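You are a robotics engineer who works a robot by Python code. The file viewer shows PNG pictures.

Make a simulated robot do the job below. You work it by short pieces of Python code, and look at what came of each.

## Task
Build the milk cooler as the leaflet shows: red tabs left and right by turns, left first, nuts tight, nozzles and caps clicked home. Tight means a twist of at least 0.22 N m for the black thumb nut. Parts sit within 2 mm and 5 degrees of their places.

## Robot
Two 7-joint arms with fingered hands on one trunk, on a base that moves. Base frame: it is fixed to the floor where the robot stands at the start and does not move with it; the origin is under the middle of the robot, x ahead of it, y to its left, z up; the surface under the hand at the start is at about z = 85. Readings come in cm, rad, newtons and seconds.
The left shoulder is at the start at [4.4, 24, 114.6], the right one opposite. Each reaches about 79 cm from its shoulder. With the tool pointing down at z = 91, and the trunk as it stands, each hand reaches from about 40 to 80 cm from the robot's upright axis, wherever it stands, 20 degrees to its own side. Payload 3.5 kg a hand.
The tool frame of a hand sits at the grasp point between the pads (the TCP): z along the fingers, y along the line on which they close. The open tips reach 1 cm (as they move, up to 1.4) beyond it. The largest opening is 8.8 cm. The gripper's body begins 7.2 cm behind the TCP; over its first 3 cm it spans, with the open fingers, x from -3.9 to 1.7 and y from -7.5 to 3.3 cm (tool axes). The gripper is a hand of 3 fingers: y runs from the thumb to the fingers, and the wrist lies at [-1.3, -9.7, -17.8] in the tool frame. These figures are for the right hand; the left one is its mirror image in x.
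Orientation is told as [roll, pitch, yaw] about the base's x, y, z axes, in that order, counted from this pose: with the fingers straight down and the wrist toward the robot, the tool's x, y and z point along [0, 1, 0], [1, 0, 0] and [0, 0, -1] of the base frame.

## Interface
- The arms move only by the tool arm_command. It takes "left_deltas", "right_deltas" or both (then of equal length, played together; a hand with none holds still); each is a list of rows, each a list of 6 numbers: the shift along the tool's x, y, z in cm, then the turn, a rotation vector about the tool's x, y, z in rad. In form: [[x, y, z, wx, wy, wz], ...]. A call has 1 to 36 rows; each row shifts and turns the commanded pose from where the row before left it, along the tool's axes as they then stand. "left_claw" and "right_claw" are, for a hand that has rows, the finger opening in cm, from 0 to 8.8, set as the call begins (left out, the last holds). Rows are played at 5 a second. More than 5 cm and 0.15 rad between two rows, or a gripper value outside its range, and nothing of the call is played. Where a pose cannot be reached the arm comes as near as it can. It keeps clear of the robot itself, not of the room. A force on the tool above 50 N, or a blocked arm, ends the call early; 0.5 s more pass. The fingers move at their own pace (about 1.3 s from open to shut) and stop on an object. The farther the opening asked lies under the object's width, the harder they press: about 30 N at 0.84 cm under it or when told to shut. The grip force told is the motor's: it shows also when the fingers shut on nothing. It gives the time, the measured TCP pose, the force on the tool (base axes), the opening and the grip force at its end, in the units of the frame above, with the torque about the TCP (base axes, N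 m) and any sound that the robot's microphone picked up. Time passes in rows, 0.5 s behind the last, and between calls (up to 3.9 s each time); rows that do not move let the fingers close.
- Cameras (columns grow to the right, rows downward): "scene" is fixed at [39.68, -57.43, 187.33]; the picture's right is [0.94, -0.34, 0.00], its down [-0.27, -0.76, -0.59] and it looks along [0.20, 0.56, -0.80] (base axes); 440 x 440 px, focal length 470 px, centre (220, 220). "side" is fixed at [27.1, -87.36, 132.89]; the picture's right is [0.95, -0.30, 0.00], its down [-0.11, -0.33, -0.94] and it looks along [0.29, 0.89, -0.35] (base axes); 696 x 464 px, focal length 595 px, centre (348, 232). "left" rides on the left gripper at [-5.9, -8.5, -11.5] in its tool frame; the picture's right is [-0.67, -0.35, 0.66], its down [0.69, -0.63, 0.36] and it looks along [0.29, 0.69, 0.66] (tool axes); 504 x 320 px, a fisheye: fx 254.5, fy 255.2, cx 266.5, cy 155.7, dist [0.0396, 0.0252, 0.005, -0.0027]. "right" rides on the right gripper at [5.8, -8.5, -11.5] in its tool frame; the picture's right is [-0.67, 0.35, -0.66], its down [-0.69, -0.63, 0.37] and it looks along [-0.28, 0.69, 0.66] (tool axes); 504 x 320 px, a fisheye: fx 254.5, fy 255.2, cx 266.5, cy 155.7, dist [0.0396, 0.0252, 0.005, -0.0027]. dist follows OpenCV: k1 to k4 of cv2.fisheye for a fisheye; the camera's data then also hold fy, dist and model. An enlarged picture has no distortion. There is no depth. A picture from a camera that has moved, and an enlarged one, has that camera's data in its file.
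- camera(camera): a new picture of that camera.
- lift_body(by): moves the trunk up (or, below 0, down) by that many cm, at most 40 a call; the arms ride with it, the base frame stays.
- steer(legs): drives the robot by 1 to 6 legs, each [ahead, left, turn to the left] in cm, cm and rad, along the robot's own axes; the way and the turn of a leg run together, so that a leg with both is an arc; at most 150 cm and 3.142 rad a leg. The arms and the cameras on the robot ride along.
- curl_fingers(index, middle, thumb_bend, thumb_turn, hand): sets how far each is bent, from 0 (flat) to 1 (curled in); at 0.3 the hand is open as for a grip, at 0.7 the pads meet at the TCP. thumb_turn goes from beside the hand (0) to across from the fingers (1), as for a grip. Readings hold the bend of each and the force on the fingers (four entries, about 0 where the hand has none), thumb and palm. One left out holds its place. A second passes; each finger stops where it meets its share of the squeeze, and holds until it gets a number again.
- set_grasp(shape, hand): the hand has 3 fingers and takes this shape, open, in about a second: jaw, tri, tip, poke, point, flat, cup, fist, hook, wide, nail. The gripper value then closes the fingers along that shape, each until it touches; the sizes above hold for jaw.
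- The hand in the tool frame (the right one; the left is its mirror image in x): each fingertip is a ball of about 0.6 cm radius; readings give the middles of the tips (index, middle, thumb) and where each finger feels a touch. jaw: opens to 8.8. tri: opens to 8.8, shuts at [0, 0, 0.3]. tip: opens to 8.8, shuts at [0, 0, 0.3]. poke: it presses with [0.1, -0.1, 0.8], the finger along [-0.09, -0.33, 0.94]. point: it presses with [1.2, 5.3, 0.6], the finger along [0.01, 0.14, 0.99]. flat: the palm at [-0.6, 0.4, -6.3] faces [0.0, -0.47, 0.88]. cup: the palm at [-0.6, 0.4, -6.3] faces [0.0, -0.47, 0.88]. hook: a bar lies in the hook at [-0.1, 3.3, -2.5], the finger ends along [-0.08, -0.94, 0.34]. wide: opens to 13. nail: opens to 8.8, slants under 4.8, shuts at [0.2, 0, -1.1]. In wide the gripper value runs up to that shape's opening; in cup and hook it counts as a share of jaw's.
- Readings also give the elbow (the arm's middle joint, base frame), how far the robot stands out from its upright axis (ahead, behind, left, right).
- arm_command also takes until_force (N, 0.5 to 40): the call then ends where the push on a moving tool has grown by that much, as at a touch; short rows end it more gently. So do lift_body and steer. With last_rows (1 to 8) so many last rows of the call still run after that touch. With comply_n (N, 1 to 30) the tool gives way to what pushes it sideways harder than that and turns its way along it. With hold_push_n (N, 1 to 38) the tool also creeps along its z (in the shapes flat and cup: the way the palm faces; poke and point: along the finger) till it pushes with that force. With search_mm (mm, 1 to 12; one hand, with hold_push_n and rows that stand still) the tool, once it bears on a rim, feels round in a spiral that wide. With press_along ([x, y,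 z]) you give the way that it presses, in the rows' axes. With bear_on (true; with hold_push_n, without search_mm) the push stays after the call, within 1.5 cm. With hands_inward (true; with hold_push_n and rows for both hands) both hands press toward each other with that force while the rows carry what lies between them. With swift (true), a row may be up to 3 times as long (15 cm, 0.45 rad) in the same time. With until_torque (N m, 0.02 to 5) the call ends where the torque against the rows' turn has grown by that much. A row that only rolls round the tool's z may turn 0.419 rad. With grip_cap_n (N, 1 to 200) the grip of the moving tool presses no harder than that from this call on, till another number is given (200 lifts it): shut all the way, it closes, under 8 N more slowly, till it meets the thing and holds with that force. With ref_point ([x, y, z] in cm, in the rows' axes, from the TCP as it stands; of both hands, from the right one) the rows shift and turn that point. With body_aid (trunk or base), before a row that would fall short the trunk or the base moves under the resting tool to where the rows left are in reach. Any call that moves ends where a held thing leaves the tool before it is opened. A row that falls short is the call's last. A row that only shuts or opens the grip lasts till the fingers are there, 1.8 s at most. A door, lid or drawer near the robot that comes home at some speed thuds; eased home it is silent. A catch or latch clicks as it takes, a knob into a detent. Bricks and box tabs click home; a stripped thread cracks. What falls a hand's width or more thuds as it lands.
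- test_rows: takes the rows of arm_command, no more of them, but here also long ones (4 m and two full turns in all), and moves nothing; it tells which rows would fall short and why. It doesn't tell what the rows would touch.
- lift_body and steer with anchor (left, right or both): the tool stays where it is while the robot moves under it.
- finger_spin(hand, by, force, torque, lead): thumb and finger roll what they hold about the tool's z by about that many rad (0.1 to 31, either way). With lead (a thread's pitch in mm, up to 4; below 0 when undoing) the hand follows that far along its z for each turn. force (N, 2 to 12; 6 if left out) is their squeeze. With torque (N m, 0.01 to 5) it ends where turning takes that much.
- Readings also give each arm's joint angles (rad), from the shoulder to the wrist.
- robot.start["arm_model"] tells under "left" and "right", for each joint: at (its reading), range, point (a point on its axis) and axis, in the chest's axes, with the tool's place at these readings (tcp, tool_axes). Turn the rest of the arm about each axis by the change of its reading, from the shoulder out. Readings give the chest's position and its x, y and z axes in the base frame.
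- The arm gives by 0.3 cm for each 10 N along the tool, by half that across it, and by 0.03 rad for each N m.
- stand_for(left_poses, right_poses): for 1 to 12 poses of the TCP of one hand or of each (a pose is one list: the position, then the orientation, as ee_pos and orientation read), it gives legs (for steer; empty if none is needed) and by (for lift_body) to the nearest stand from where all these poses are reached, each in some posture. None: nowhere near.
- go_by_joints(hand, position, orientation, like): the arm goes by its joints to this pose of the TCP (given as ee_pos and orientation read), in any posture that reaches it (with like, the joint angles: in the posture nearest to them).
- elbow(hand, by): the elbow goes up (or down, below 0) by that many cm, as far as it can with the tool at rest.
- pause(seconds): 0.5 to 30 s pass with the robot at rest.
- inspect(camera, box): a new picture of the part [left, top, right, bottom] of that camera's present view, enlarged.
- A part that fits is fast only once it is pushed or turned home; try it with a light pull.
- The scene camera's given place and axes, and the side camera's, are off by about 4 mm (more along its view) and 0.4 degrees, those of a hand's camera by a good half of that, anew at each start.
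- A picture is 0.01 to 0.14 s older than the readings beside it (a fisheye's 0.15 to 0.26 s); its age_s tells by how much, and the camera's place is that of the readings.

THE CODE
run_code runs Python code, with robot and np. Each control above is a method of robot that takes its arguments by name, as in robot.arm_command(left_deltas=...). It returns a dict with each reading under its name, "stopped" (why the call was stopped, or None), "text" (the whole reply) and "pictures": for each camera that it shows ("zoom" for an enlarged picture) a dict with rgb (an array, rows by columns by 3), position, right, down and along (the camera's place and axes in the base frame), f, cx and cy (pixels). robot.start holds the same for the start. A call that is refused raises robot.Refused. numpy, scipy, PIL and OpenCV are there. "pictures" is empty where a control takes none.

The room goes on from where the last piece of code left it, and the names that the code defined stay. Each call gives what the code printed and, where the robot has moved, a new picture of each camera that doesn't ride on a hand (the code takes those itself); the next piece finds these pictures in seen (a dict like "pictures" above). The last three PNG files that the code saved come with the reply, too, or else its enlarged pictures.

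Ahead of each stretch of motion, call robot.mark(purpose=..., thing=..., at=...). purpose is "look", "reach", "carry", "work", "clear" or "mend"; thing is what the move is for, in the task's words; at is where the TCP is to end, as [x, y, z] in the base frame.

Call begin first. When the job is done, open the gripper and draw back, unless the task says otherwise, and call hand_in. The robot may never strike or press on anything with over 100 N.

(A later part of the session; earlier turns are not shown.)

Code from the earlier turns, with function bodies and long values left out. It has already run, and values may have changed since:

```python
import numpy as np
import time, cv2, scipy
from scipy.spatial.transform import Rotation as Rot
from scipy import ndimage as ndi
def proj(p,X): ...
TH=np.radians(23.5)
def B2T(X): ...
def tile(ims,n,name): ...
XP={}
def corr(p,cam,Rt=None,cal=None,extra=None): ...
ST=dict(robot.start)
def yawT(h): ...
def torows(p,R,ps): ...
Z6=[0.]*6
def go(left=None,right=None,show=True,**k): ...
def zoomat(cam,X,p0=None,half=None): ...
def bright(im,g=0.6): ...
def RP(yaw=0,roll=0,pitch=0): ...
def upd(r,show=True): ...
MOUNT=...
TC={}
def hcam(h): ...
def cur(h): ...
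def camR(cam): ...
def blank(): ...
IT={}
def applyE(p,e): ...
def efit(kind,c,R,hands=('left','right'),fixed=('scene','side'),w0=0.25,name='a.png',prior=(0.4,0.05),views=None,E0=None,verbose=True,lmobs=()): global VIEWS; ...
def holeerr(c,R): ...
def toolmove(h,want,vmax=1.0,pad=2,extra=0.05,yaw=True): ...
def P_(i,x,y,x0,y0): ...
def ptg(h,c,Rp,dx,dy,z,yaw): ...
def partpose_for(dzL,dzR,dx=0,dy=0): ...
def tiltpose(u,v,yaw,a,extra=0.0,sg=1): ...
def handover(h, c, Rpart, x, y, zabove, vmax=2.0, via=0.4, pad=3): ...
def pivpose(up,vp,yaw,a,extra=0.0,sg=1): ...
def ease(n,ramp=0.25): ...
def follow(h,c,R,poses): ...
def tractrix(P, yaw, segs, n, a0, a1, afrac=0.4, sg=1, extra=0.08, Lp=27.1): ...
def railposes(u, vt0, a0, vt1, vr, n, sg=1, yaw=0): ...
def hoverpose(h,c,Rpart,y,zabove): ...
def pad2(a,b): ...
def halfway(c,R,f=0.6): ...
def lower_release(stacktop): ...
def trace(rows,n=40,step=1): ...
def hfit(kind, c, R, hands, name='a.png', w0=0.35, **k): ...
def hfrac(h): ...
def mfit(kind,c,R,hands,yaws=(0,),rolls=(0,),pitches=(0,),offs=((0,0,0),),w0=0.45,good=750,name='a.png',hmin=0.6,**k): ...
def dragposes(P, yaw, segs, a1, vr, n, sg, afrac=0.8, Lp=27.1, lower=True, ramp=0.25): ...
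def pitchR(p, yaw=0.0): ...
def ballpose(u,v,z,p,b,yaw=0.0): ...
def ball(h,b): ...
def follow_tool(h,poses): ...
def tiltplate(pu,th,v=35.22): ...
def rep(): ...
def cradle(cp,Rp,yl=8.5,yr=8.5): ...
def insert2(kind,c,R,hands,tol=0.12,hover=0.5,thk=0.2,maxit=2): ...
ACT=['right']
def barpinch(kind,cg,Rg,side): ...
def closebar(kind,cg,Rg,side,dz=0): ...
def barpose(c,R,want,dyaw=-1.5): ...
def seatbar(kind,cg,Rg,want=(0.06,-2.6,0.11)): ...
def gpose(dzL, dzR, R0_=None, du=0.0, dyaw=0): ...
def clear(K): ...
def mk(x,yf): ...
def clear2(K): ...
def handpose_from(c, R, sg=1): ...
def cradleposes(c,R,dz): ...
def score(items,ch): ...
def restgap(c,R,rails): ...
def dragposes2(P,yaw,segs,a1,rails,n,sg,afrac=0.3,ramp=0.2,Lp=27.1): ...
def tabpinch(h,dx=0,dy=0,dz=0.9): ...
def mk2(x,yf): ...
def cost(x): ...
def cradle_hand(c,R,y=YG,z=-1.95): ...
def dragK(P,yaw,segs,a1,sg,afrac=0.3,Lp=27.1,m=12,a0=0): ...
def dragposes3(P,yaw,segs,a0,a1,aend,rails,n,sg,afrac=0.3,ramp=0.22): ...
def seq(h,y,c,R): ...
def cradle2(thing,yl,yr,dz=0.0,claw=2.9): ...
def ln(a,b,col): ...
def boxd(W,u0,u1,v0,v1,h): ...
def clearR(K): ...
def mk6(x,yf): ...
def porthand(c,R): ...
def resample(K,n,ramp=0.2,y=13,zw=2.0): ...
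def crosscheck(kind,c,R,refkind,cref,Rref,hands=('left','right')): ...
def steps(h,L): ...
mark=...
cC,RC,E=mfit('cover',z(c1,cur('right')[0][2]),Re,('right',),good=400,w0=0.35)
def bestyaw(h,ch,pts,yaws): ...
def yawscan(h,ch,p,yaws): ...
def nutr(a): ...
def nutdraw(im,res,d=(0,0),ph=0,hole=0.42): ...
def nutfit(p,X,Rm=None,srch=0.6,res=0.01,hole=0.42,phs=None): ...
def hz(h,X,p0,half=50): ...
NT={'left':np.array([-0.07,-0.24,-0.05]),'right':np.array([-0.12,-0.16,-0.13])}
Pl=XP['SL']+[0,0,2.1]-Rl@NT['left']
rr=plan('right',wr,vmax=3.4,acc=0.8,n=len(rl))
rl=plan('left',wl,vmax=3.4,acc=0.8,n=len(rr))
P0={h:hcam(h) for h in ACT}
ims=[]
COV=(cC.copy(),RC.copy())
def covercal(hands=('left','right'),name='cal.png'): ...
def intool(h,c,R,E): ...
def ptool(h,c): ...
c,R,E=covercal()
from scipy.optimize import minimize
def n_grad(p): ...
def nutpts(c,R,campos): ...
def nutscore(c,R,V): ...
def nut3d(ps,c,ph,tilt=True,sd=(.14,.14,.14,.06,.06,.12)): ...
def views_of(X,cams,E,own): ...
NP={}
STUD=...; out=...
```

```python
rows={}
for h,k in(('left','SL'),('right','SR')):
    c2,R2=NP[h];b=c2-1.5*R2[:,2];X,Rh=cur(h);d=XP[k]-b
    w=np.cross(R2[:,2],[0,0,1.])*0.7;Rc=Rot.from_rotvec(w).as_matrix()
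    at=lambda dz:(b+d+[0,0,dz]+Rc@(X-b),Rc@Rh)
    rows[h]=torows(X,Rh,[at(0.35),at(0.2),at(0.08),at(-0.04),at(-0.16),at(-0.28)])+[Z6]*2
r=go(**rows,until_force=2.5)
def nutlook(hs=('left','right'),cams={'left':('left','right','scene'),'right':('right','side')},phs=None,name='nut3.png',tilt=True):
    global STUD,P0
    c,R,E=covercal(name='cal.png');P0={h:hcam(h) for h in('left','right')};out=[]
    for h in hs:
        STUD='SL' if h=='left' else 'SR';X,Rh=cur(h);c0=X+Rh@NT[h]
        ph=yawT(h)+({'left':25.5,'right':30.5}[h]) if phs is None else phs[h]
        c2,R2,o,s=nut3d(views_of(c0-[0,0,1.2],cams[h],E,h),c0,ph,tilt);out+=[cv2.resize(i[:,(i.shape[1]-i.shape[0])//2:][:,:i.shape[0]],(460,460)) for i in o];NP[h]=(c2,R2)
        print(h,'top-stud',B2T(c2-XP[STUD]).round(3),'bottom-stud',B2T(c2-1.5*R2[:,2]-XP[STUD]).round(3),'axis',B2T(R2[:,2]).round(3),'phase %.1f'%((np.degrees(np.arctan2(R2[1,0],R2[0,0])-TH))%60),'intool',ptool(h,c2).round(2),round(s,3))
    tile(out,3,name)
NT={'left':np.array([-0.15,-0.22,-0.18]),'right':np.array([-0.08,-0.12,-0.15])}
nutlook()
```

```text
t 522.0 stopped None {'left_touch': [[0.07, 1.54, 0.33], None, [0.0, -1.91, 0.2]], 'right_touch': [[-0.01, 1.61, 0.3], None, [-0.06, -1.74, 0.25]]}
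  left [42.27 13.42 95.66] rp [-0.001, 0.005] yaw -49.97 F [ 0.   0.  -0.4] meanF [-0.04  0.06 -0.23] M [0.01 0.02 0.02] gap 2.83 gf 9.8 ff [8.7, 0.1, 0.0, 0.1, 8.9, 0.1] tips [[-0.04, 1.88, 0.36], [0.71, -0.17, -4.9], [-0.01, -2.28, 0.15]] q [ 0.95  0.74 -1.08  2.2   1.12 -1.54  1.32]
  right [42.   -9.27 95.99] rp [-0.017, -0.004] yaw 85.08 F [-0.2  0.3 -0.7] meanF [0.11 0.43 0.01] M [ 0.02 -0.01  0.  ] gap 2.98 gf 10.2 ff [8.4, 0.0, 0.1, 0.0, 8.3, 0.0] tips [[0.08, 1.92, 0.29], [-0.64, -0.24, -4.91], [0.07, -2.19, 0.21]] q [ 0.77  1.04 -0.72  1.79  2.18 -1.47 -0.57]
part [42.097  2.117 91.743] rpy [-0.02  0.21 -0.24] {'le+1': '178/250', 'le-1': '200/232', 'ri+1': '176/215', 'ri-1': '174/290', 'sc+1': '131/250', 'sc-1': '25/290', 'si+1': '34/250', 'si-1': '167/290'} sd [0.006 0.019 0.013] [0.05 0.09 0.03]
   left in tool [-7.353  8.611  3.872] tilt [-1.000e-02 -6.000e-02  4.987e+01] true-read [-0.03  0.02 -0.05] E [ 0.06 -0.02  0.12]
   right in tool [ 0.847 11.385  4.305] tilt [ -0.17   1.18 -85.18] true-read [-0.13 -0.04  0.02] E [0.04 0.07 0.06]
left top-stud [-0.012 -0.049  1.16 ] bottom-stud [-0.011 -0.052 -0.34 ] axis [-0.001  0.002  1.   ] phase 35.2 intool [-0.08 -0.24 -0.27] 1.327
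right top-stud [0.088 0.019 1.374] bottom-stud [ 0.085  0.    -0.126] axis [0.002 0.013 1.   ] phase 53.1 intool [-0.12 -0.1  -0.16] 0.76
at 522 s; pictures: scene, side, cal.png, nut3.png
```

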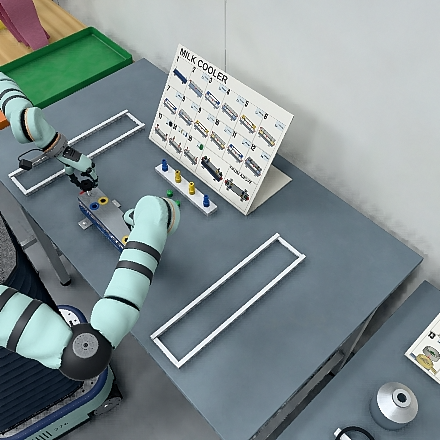

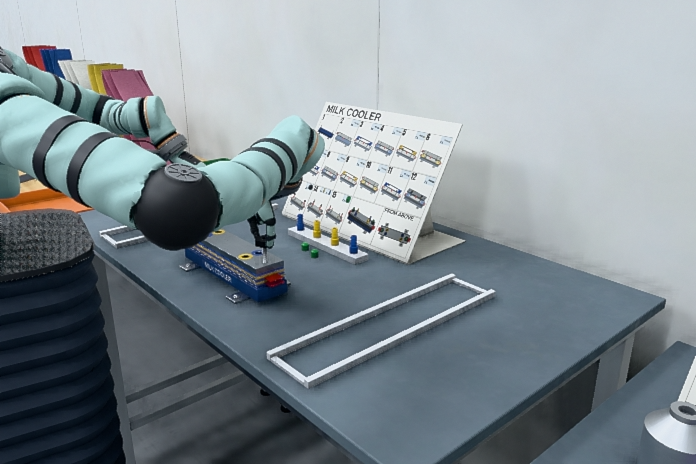

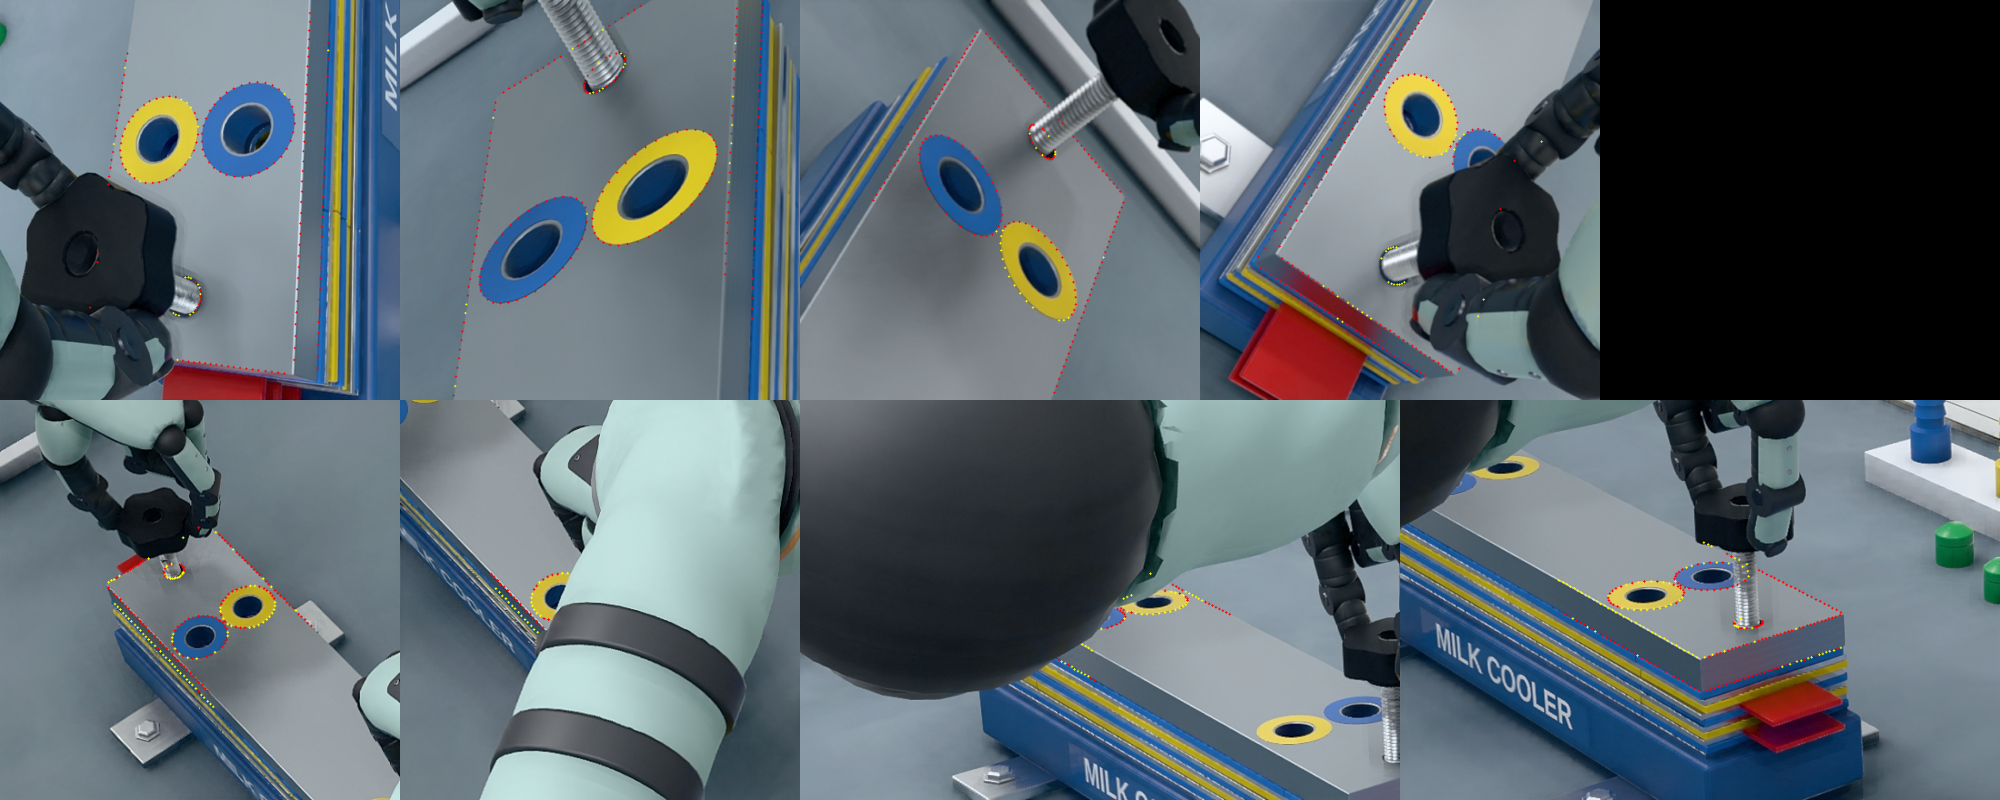

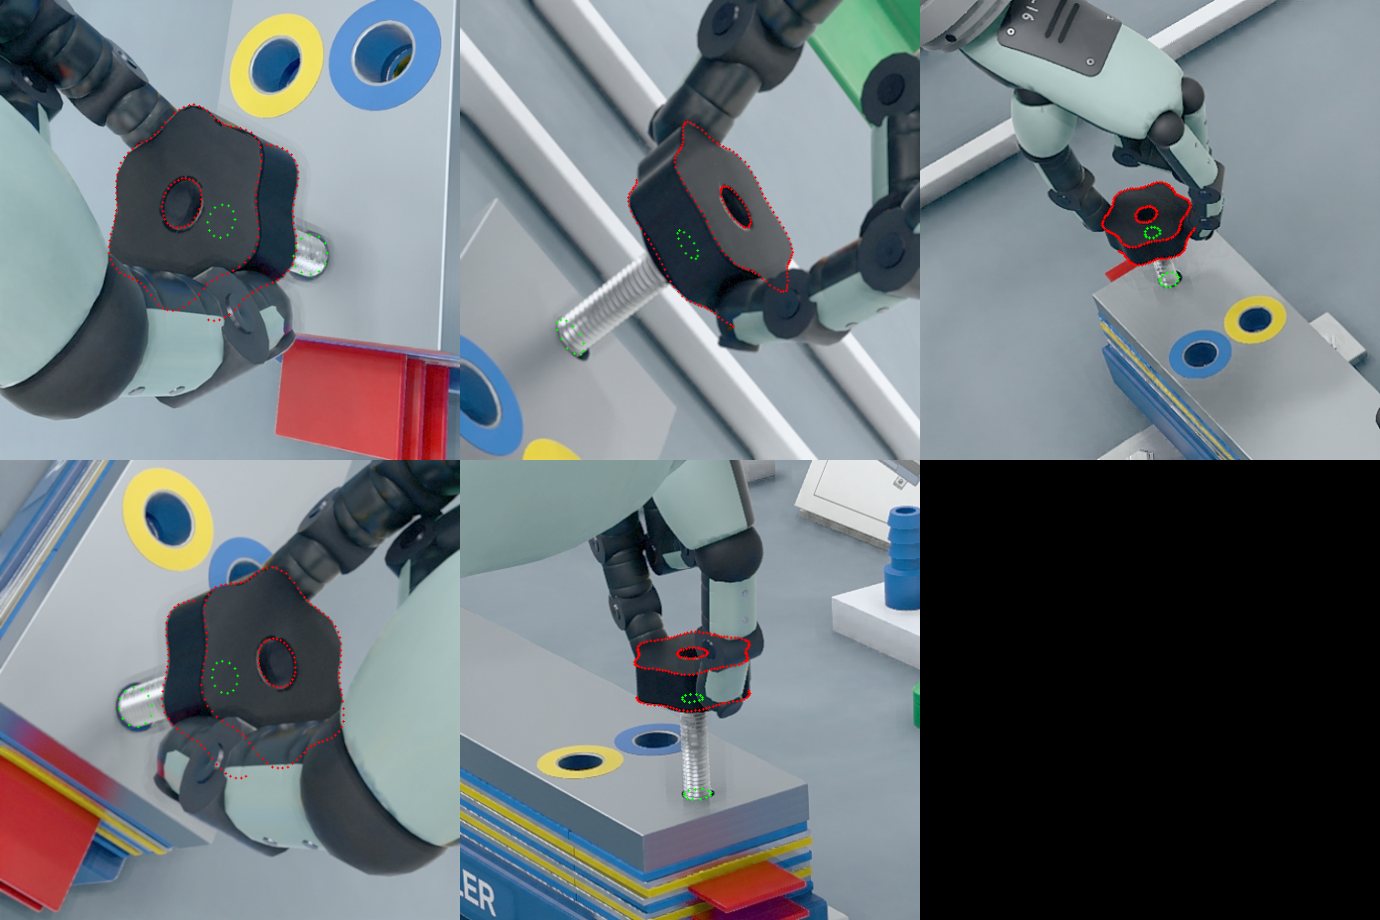

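View /workdir/runs/start0/nut3.png

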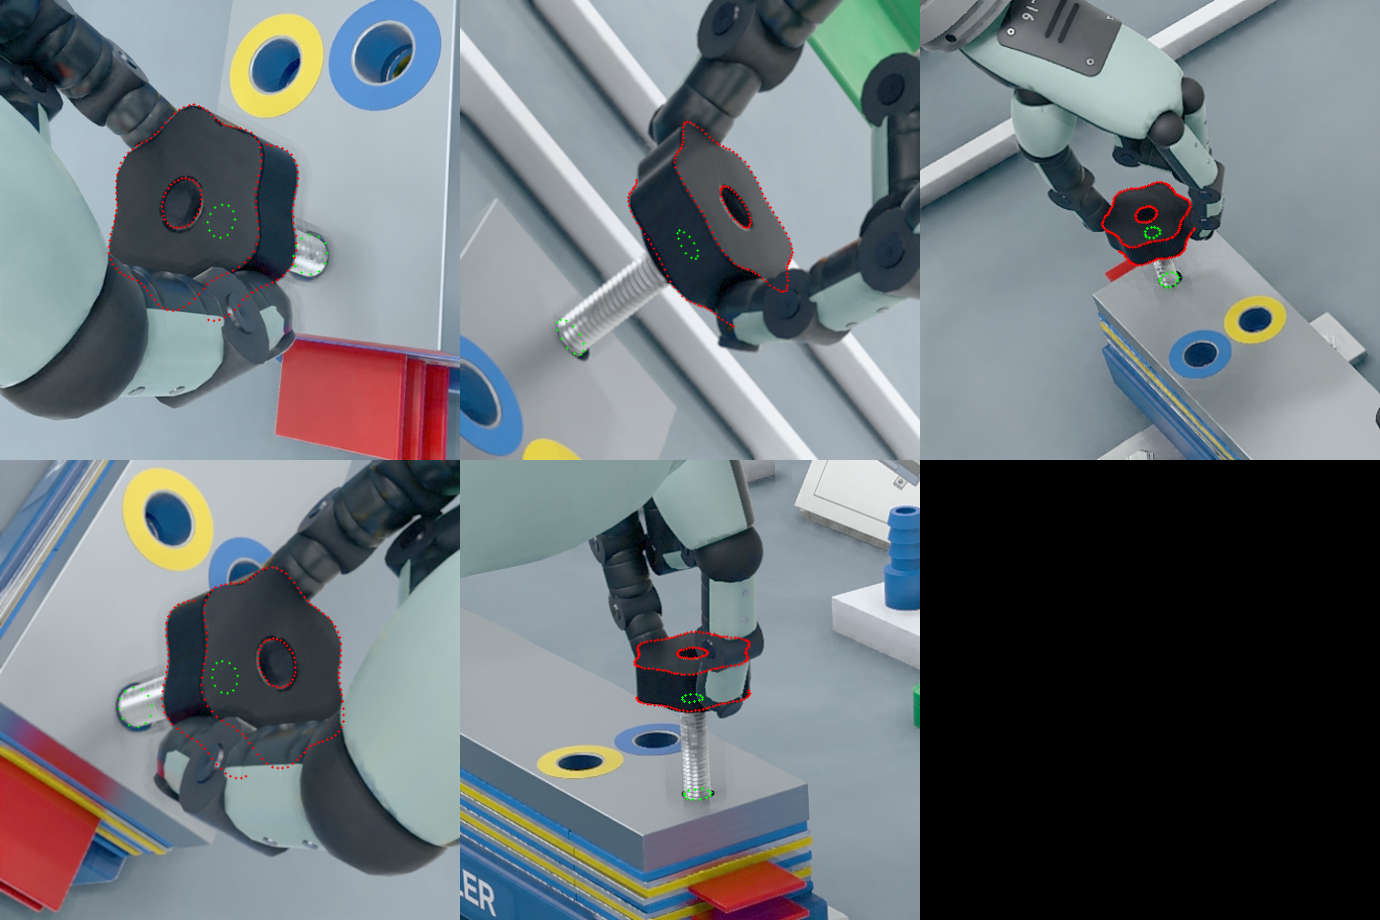

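```python
rl=steps('left',[(0,0.03,-0.1*i) for i in range(1,8)])
rr=steps('right',[(-0.06,0,-0.22-0.1*i) for i in range(1,8)])
r=go(left=rl+[Z6]*2,right=rr+[Z6]*2,until_force=2.5)
nutlook()
```

```text
t 524.0 stopped None {'left_touch': [[-0.04, 1.56, 0.29], None, [0.12, -1.92, 0.18]], 'right_touch': [[-0.02, 1.66, 0.39], None, [-0.03, -1.76, 0.16]]}
  left [42.36 13.44 94.91] rp [-0.001, 0.005] yaw -49.97 F [ 0.6  0.1 -0.1] meanF [ 0.13 -0.34 -0.52] M [-0.01 -0.02  0.02] gap 2.83 gf 10.1 ff [8.7, 0.0, 0.1, 0.0, 8.9, 0.1] tips [[-0.04, 1.88, 0.36], [0.71, -0.17, -4.9], [-0.01, -2.28, 0.15]] q [ 0.94  0.74 -1.08  2.19  1.09 -1.52  1.31]
  right [41.93 -9.17 94.98] rp [-0.017, -0.004] yaw 85.08 F [-0.2  0.5  0.1] meanF [ 0.16  0.61 -0.22] M [-0.01 -0.02  0.01] gap 2.98 gf 10.2 ff [8.4, 0.0, 0.0, 0.1, 8.4, 0.0] tips [[0.08, 1.92, 0.29], [-0.64, -0.24, -4.91], [0.07, -2.19, 0.21]] q [ 0.76  1.03 -0.73  1.78  2.16 -1.46 -0.59]
part [42.1    2.125 91.738] rpy [-0.01  0.1  -0.22] {'le+1': '177/250', 'le-1': '179/216', 'ri+1': '180/215', 'ri-1': '176/290', 'sc+1': '128/250', 'sc-1': '28/290', 'si+1': '19/250', 'si-1': '164/290'} sd [0.006 0.02  0.014] [0.05 0.09 0.03]
   left in tool [-7.397  8.599  3.178] tilt [-0.07 -0.1  49.78] true-read [-0.11  0.02  0.02] E [ 0.04 -0.07  0.01]
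   right in tool [ 0.798 11.351  3.38 ] tilt [ -0.2    1.08 -85.18] true-read [-0.09 -0.09  0.1 ] E [0.04 0.11 0.05]
left top-stud [ 0.021 -0.038  0.448] bottom-stud [ 0.022 -0.043 -1.052] axis [-0.001  0.003  1.   ] phase 35.3 intool [-0.14 -0.27 -0.31] 1.311
right top-stud [0.06  0.068 0.444] bottom-stud [ 0.047  0.052 -1.056] axis [0.009 0.011 1.   ] phase 53.4 intool [-0.17 -0.15 -0.24] 0.729
at 524 s; pictures: scene, side, cal.png, nut3.png
```

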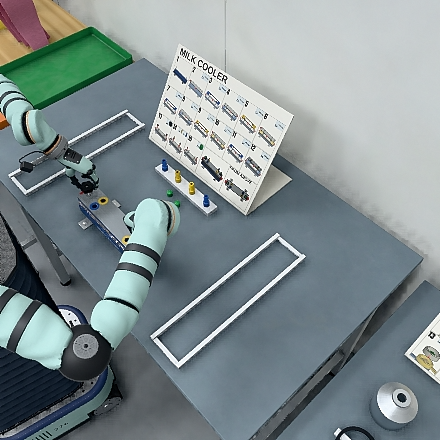

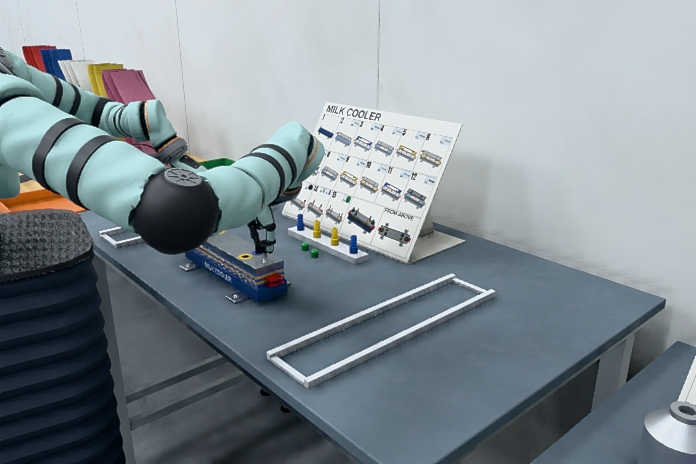

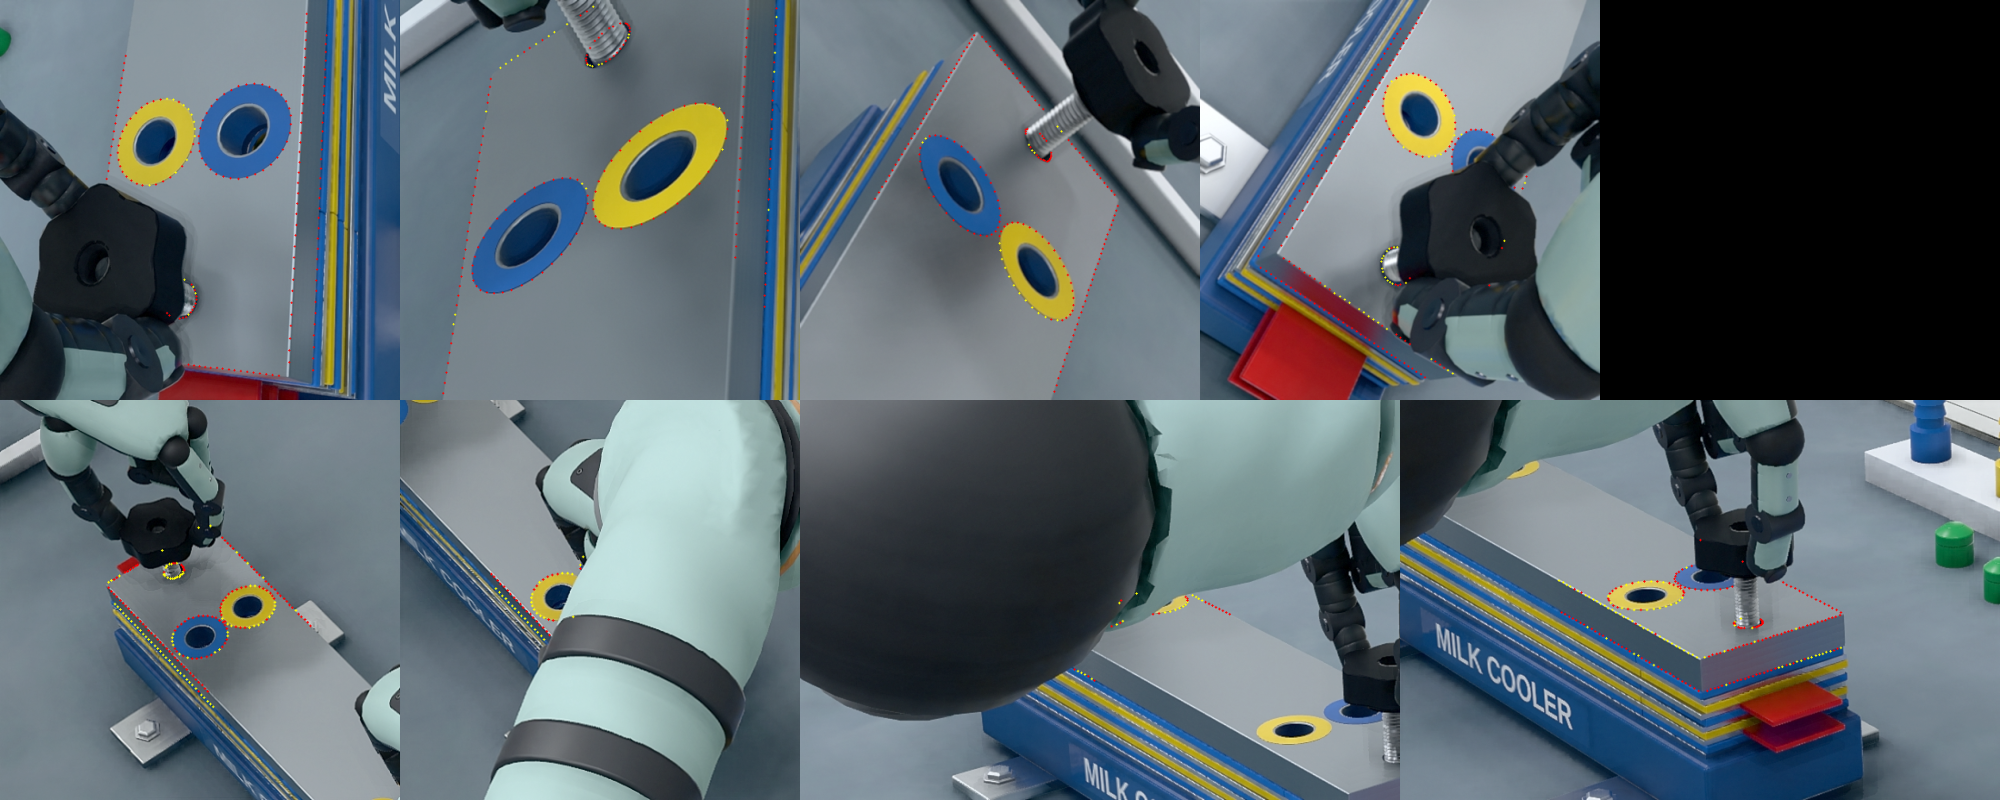

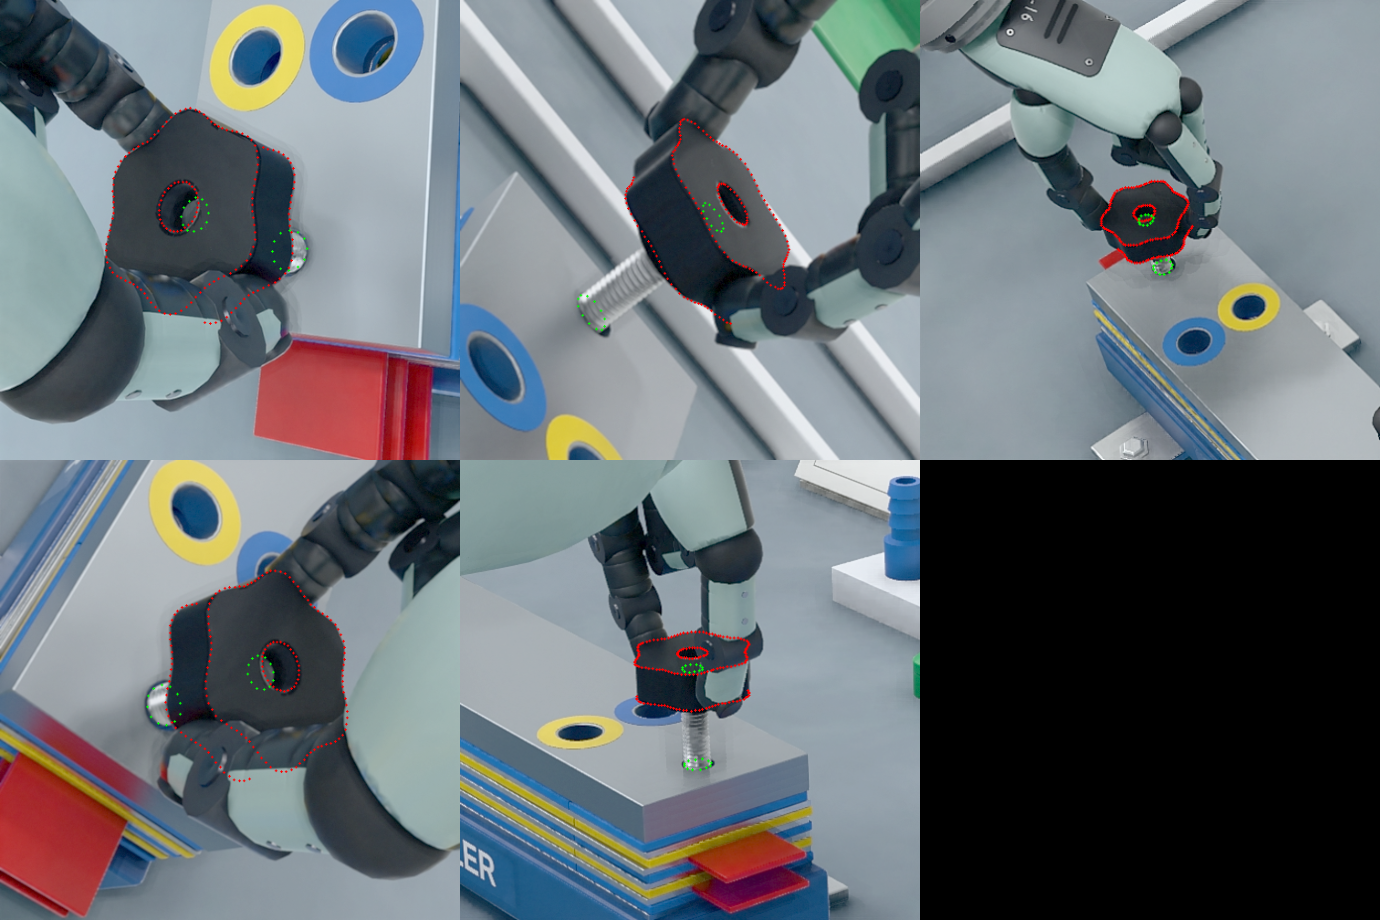

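```python
rl=steps('left',[(0,0.02,-0.2*i) for i in range(1,12)])
rr=steps('right',[(-0.03,-0.04,-0.2*i) for i in range(1,12)])
r=go(left=rl+[Z6]*2,right=rr+[Z6]*2,until_force=2.5)
NT={'left':np.array([-0.12,-0.25,-0.27]),'right':np.array([-0.13,-0.13,-0.2])}
nutlook()
```

```text
t 526.5 stopped stopped in row 10 (right hand): the force on the tool changed by as much as was asked; the commanded pose now lies on the row's line, as far along as the tool got {'left_touch': [[-0.02, 1.63, 0.33], None, [0.12, -1.78, 0.14]], 'right_touch': [[-0.01, 1.57, 0.33], None, [0.03, -1.78, 0.14]]}
  left [42.22 13.55 93.53] rp [-0.001, 0.005] yaw -49.97 F [-0.8  0.8 -1.2] meanF None M [-0.02  0.03 -0.02] gap 2.83 gf 10.9 ff [8.8, 0.0, 0.1, 0.0, 9.3, 0.0] tips [[0.06, 1.93, 0.39], [0.71, -0.17, -4.9], [0.01, -2.19, 0.2]] q [ 0.91  0.73 -1.1   2.17  1.04 -1.49  1.29]
  right [42.01 -9.24 93.41] rp [-0.02, -0.005] yaw 85.02 F [-0.1  0.4  1.4] meanF None M [ 0.01 -0.02  0.04] gap 2.94 gf 10.3 ff [8.8, 0.0, 0.0, 0.1, 8.7, 0.1] tips [[0.08, 1.92, 0.29], [-0.64, -0.24, -4.91], [0.07, -2.19, 0.21]] q [ 0.73  1.01 -0.73  1.76  2.13 -1.44 -0.62]
part [42.078  2.068 91.807] rpy [ 0.15  0.25 -0.22] {'le+1': '127/250', 'le-1': '121/147', 'ri+1': '152/222', 'ri-1': '157/290', 'sc+1': '99/250', 'sc-1': '37/290', 'si+1': '5/250', 'si-1': '165/290'} sd [0.007 0.021 0.017] [0.06 0.09 0.03]
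   left in tool [-7.417  8.537  1.567] tilt [ 1.300e-01 -3.000e-02  4.989e+01] true-read [ 0.08 -0.17 -0.15] E [ 0.11 -0.11 -0.01]
   right in tool [ 0.731 11.394  1.828] tilt [ -0.09   1.31 -85.15] true-read [-0.25 -0.12  0.17] E [-0.03  0.06  0.07]
left top-stud [-0.046 -0.083 -0.959] bottom-stud [-0.06  -0.076 -2.459] axis [ 0.009 -0.005  1.   ] phase 35.8 intool [-0.18 -0.11 -0.28] 1.208
right top-stud [-0.017 -0.009 -1.068] bottom-stud [-0.021 -0.014 -2.568] axis [0.003 0.003 1.   ] phase 53.1 intool [-0.01 -0.17 -0.3 ] 0.759
at 527 s; pictures: scene, side, cal.png, nut3.png
```

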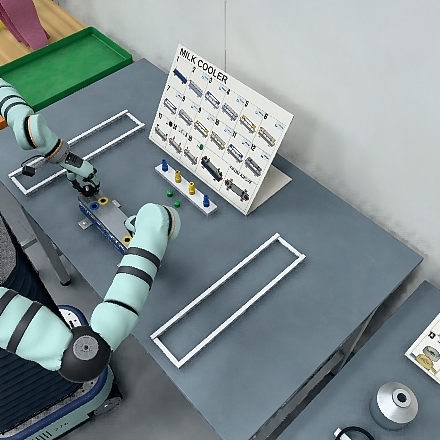

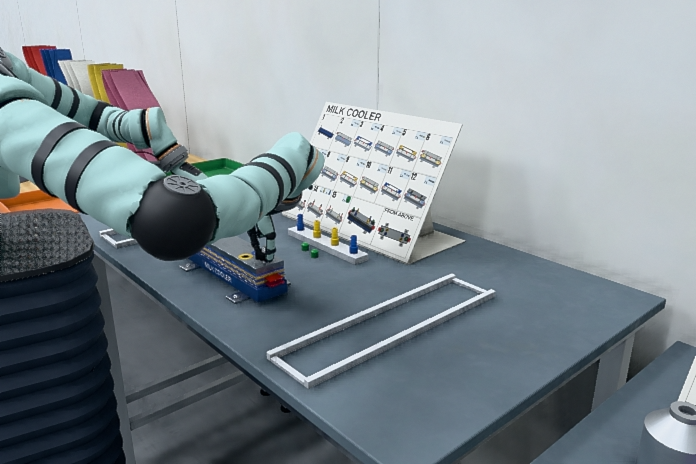

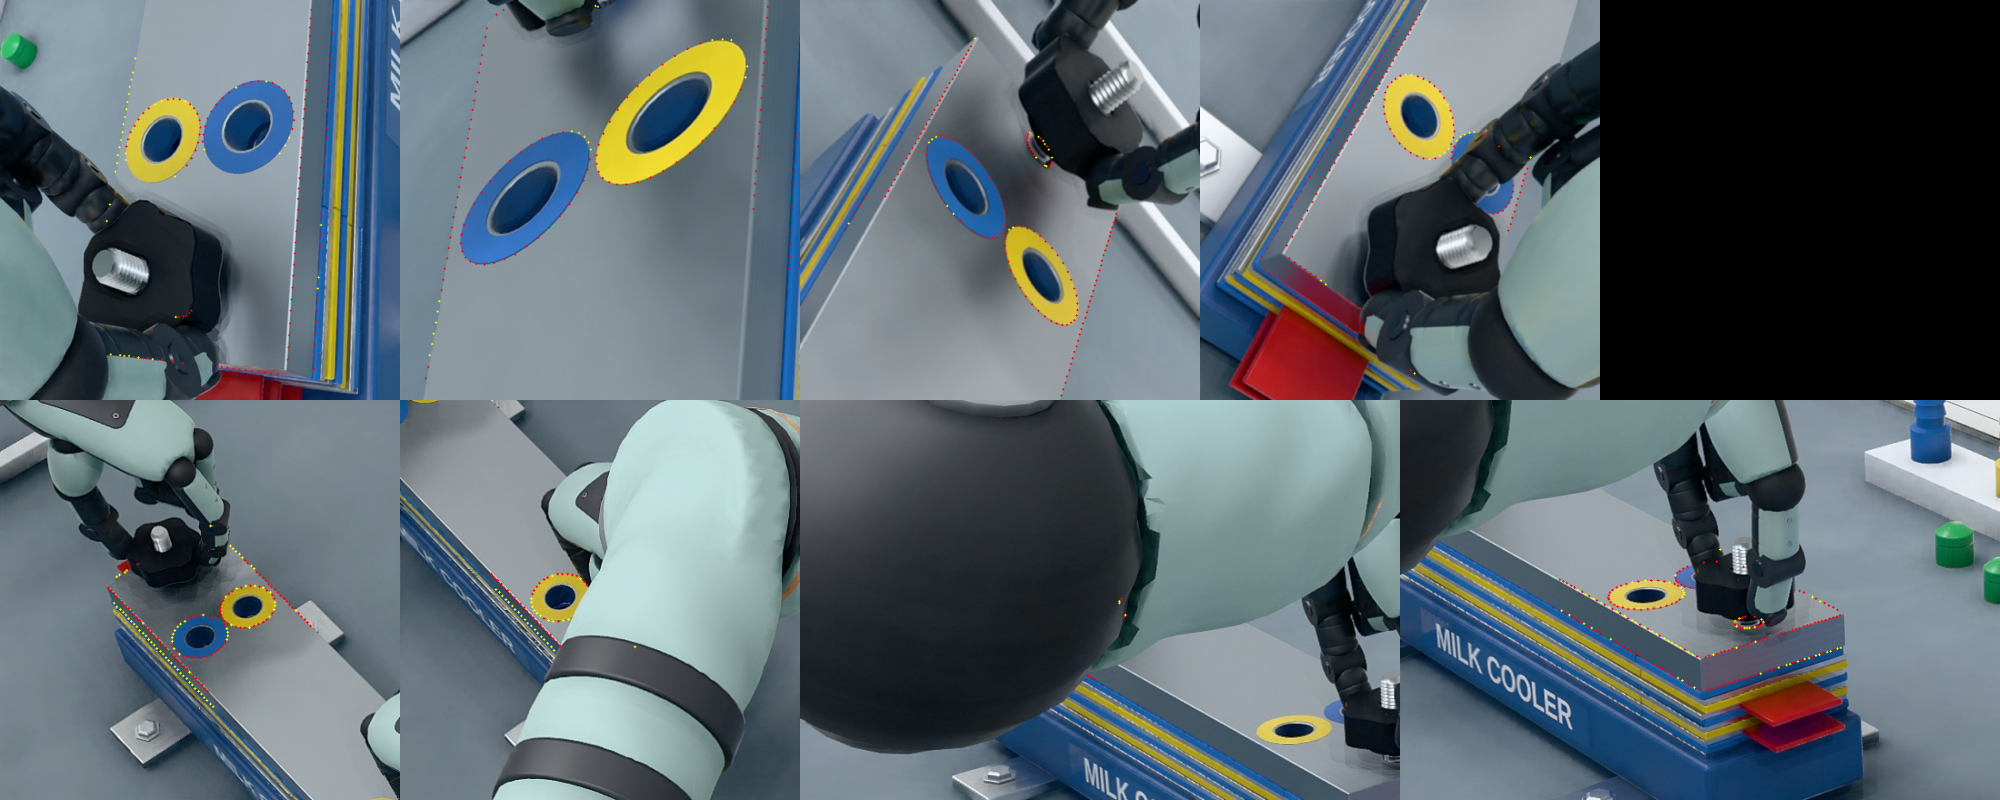

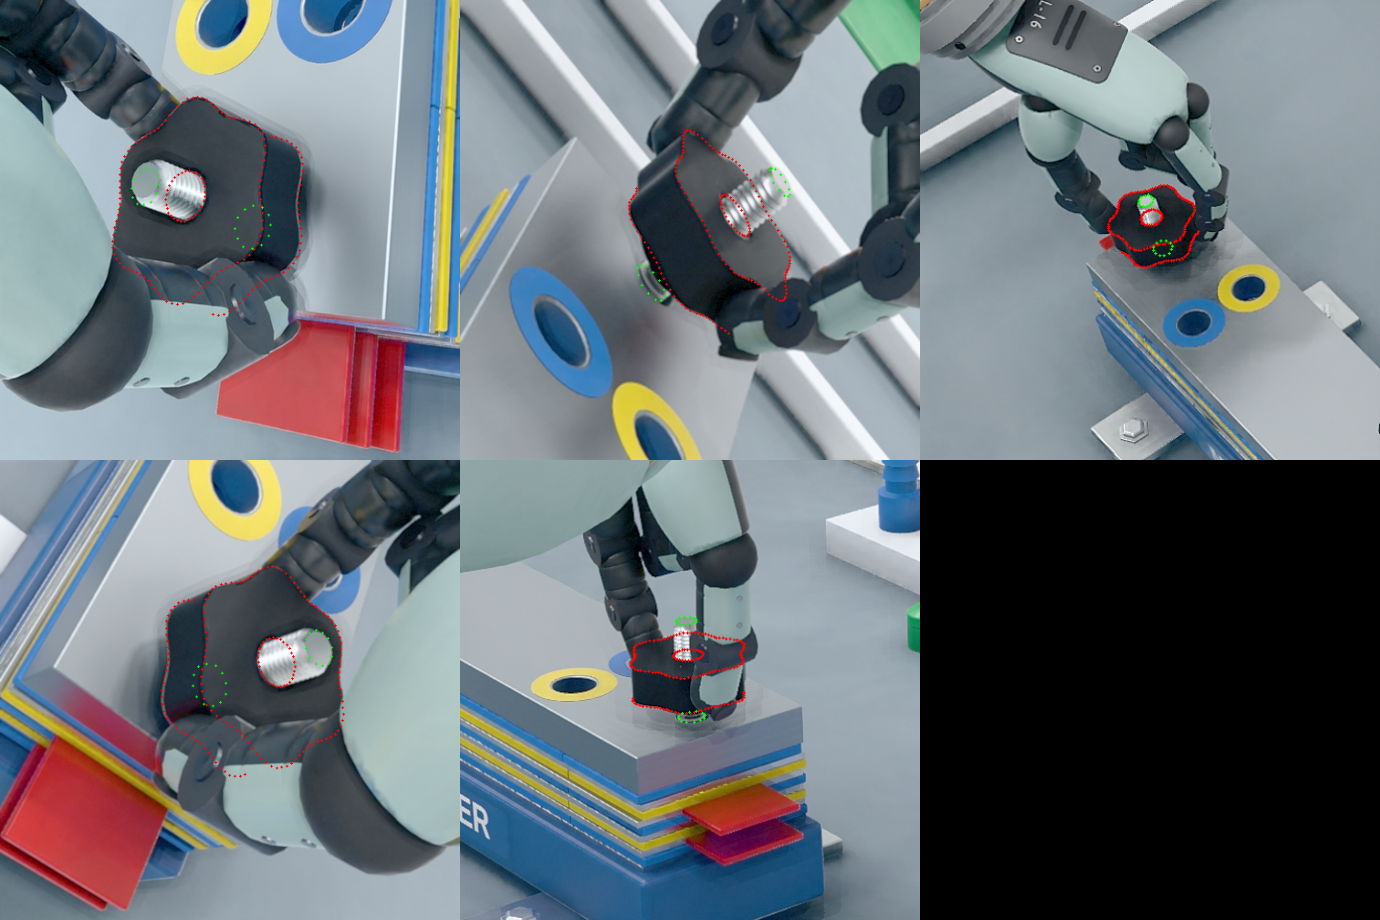

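```python
mark('work','left black thumb nut',cur('left')[0]-[0,0,0.5])
r=upd(robot.finger_spin(hand='left',by=31,lead=1.25,torque=0.3,force=7));print(r['text'][:1500])
P0={h:hcam(h) for h in ACT}
ims=[zoomat('left',XP['SL']-[0,0,2],P0['left'],half=62)['rgb'],zoomat('right',XP['SL']-[0,0,2],P0['right'],half=30)['rgb'],zoomat('scene',XP['SL']-[0,0,2],half=20)['rgb']]
tile([bright(i,0.55) for i in ims],3,'nut4.png')
```

```text
t 585.8 stopped None {'right_touch': [[-0.08, 1.64, 0.29], None, [-0.03, -1.82, 0.2]], 'fingers rolled': 17.244, 'strokes': 30}
  left [42.29 13.5  93.23] rp [-0.001, 0.003] yaw -49.97 F [ 0.4  0.6 -0.8] meanF None M [ 0.03 -0.03  0.03] gap 2.89 gf 0.2 ff [0.1, 0.0, 0.1, 0.0, 0.0, 0.1] tips [[-0.85, 2.25, 0.38], [0.73, -0.17, -4.35], [0.84, -2.35, 0.25]] q [ 0.9   0.73 -1.1   2.16  1.03 -1.48  1.28]
  right [41.9  -9.34 93.55] rp [-0.019, -0.006] yaw 84.96 F [-3.6  0.3 -0.4] meanF None M [ 0.02 -0.04  0.01] gap 2.89 gf 9.8 ff [9.2, 0.0, 0.0, 0.0, 9.9, 0.0] tips [[-0.04, 1.9, 0.27], [-0.64, -0.24, -4.91], [0.08, -2.06, 0.27]] q [ 0.73  1.01 -0.73  1.76  2.13 -1.44 -0.62]
time_s: 585.8
left_ee_pos: [33.4, 29.24, 93.23]
left_orientation: [-0.001, 0.003, -0.462]
left_force: [0.1, 0.7, -0.8]
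left_moment: [0.04, -0.01, 0.03]
left_finger_gap: 2.89
left_gripper_force: 0.2
left_shape: tip
left_bend: [0.55, 0.96, 0.6, 1.0]
left_finger forces: [0.1, 0.0, 0.1, 0.0, 0.0, 0.1]
left_fingertips: [[-0.85, 2.25, 0.38], [0.73, -0.17, -4.35], [0.84, -2.35, 0.25]]
left_joint angles: [0.899, 0.731, -1.101, 2.164, 1.035, -1.484, 1.279]
left_elbow: [14.15, 61.5, 108.78]
right_ee_pos: [42.15, 8.14, 93.55]
right_orientation: [-0.019, -0.006, 1.893]
right_force: [-3.4, -1.2, -0.4]
right_moment: [0.04, -0.03, 0.01]
right_finger_gap: 2.89
right_gripper_force: 9.8
right_shape: tip
right_bend: [0.58, 1.0, 0.56, 1.0]
right_finger forces: [9.2, 0.0, 0.0, 0.0, 9.9, 0.0]
right_fingertips: [[-0.04, 1.9, 0.27], [-0.64, -0.24, -4.91], [0.08, -2.06, 0.27]]
right_touch: [[-0.08, 1.64, 0.29], -, [-0.03, -1.82, 0.2]]
right_joint angles: [0.731, 1.014, -0.731, 1.759, 2.135, -1.442, -0.618]
right_elbow: [27.17, -22.7, 111.71]
trunk travel left (down, up): [-30.3, 15.1]
robot x, y, heading: [-3.54, 18.12, 0.218]
stands out: [50.2, 25.8, 44.9, 53.8]
chest position: [-4.43, 17.43, 122.77]
chest axes: [[0.9737, 0.2184, -0.0641], [-0.2188, 0.9758, 0.0007], [0.0627, 0.0134, 0.9979]]
fingers rolled: 17.244
strokes: 30
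at 586 s; pictures: scene, side, nut4.png
```

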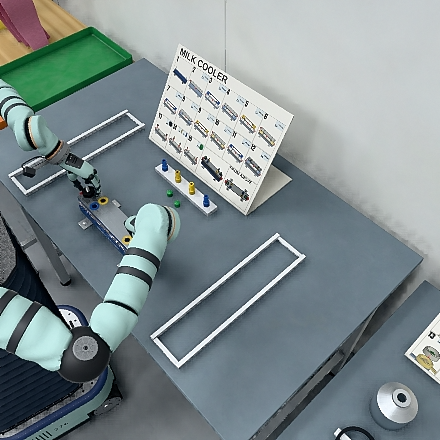

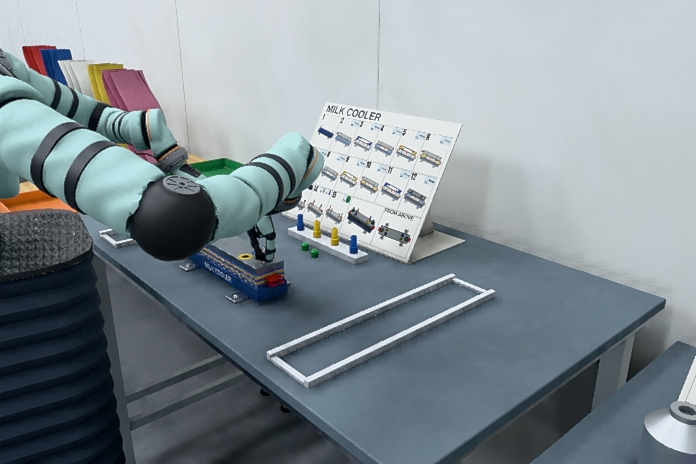

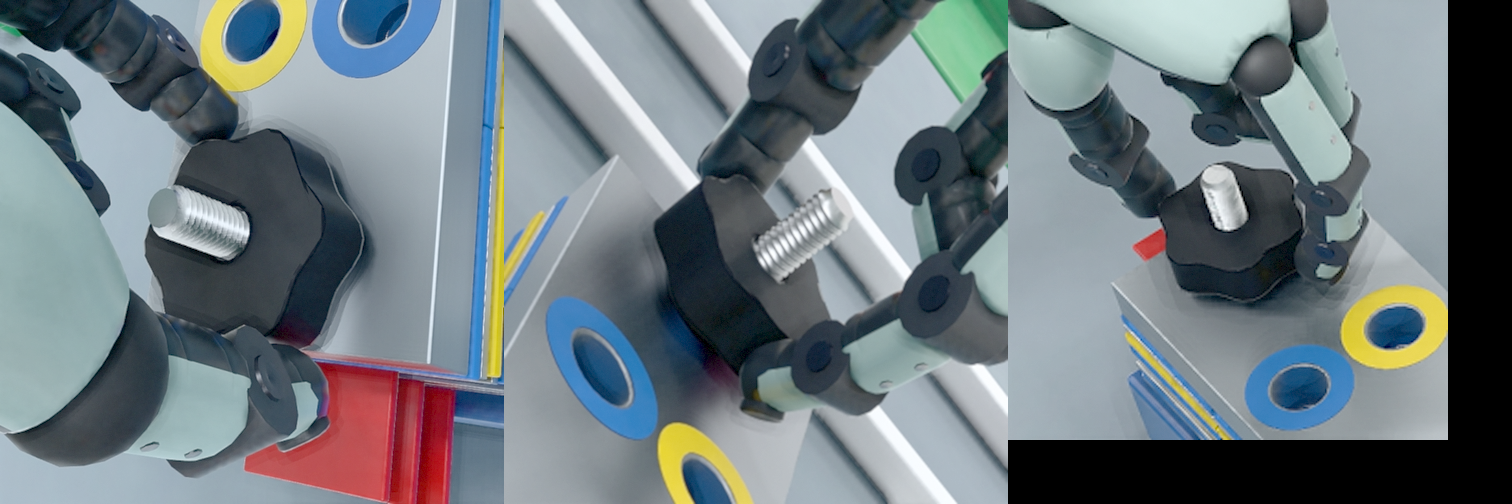

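```python
def nutz(k,cams,E,own,zs=np.arange(-1.75,-0.8,0.03)):
    global STUD;STUD=k
    ps=views_of(XP[k]-[0,0,1.8],cams,E,own);V=[(p,n_grad(p)) for p in ps];best=(-1,)
    for z_ in zs:
        for ph in range(0,60,3):
            s=nutscore(XP[k]+[0,0,z_],RP(ph),V)
            if s>best[0]: best=(s,z_,ph)
    c2,R2,o,s=nut3d(ps,XP[k]+[0,0,best[1]],best[2],sd=(.04,.04,.04,.02,.02,.04))
    print(k,'top-stud',B2T(c2-XP[k]).round(3),'top z %.3f'%c2[2],'axis',B2T(R2[:,2]).round(3),'phase %.1f'%((np.degrees(np.arctan2(R2[1,0],R2[0,0])-TH))%60),round(s,3))
    return [cv2.resize(i[:,(i.shape[1]-i.shape[0])//2:][:,:i.shape[0]],(460,460)) for i in o]
c,R,E=covercal(name='cal.png');P0={h:hcam(h) for h in ACT}
tile(nutz('SL',('left','right','scene'),E,'left')+nutz('SR',('right','side'),E,'right'),3,'nut5.png')
```

```text
part [42.096  2.113 91.752] rpy [-0.01  0.02 -0.27] {'le+1': '156/250', 'le-1': '122/141', 'ri+1': '148/222', 'ri-1': '140/290', 'sc+1': '109/250', 'sc-1': '32/290', 'si+1': '3/250', 'si-1': '145/290'} sd [0.007 0.022 0.017] [0.06 0.09 0.04]
   left in tool [-7.453  8.662  1.353] tilt [-3.000e-02 -2.100e-01  4.977e+01] true-read [-0.04  0.04 -0.12] E [ 0.04 -0.04 -0.02]
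   right in tool [ 0.663 11.408  1.841] tilt [ -0.25   1.08 -85.18] true-read [-0.19  0.03 -0.01] E [-0.03  0.11  0.03]
SL top-stud [-0.002  0.015 -1.519] top z 93.252 axis [ 0.002 -0.004  1.   ] phase 5.0 1.238
SR top-stud [-0.026 -0.017 -1.059] top z 93.714 axis [0.001 0.006 1.   ] phase 53.0 0.739
at 586 s; pictures: cal.png, nut5.png
```

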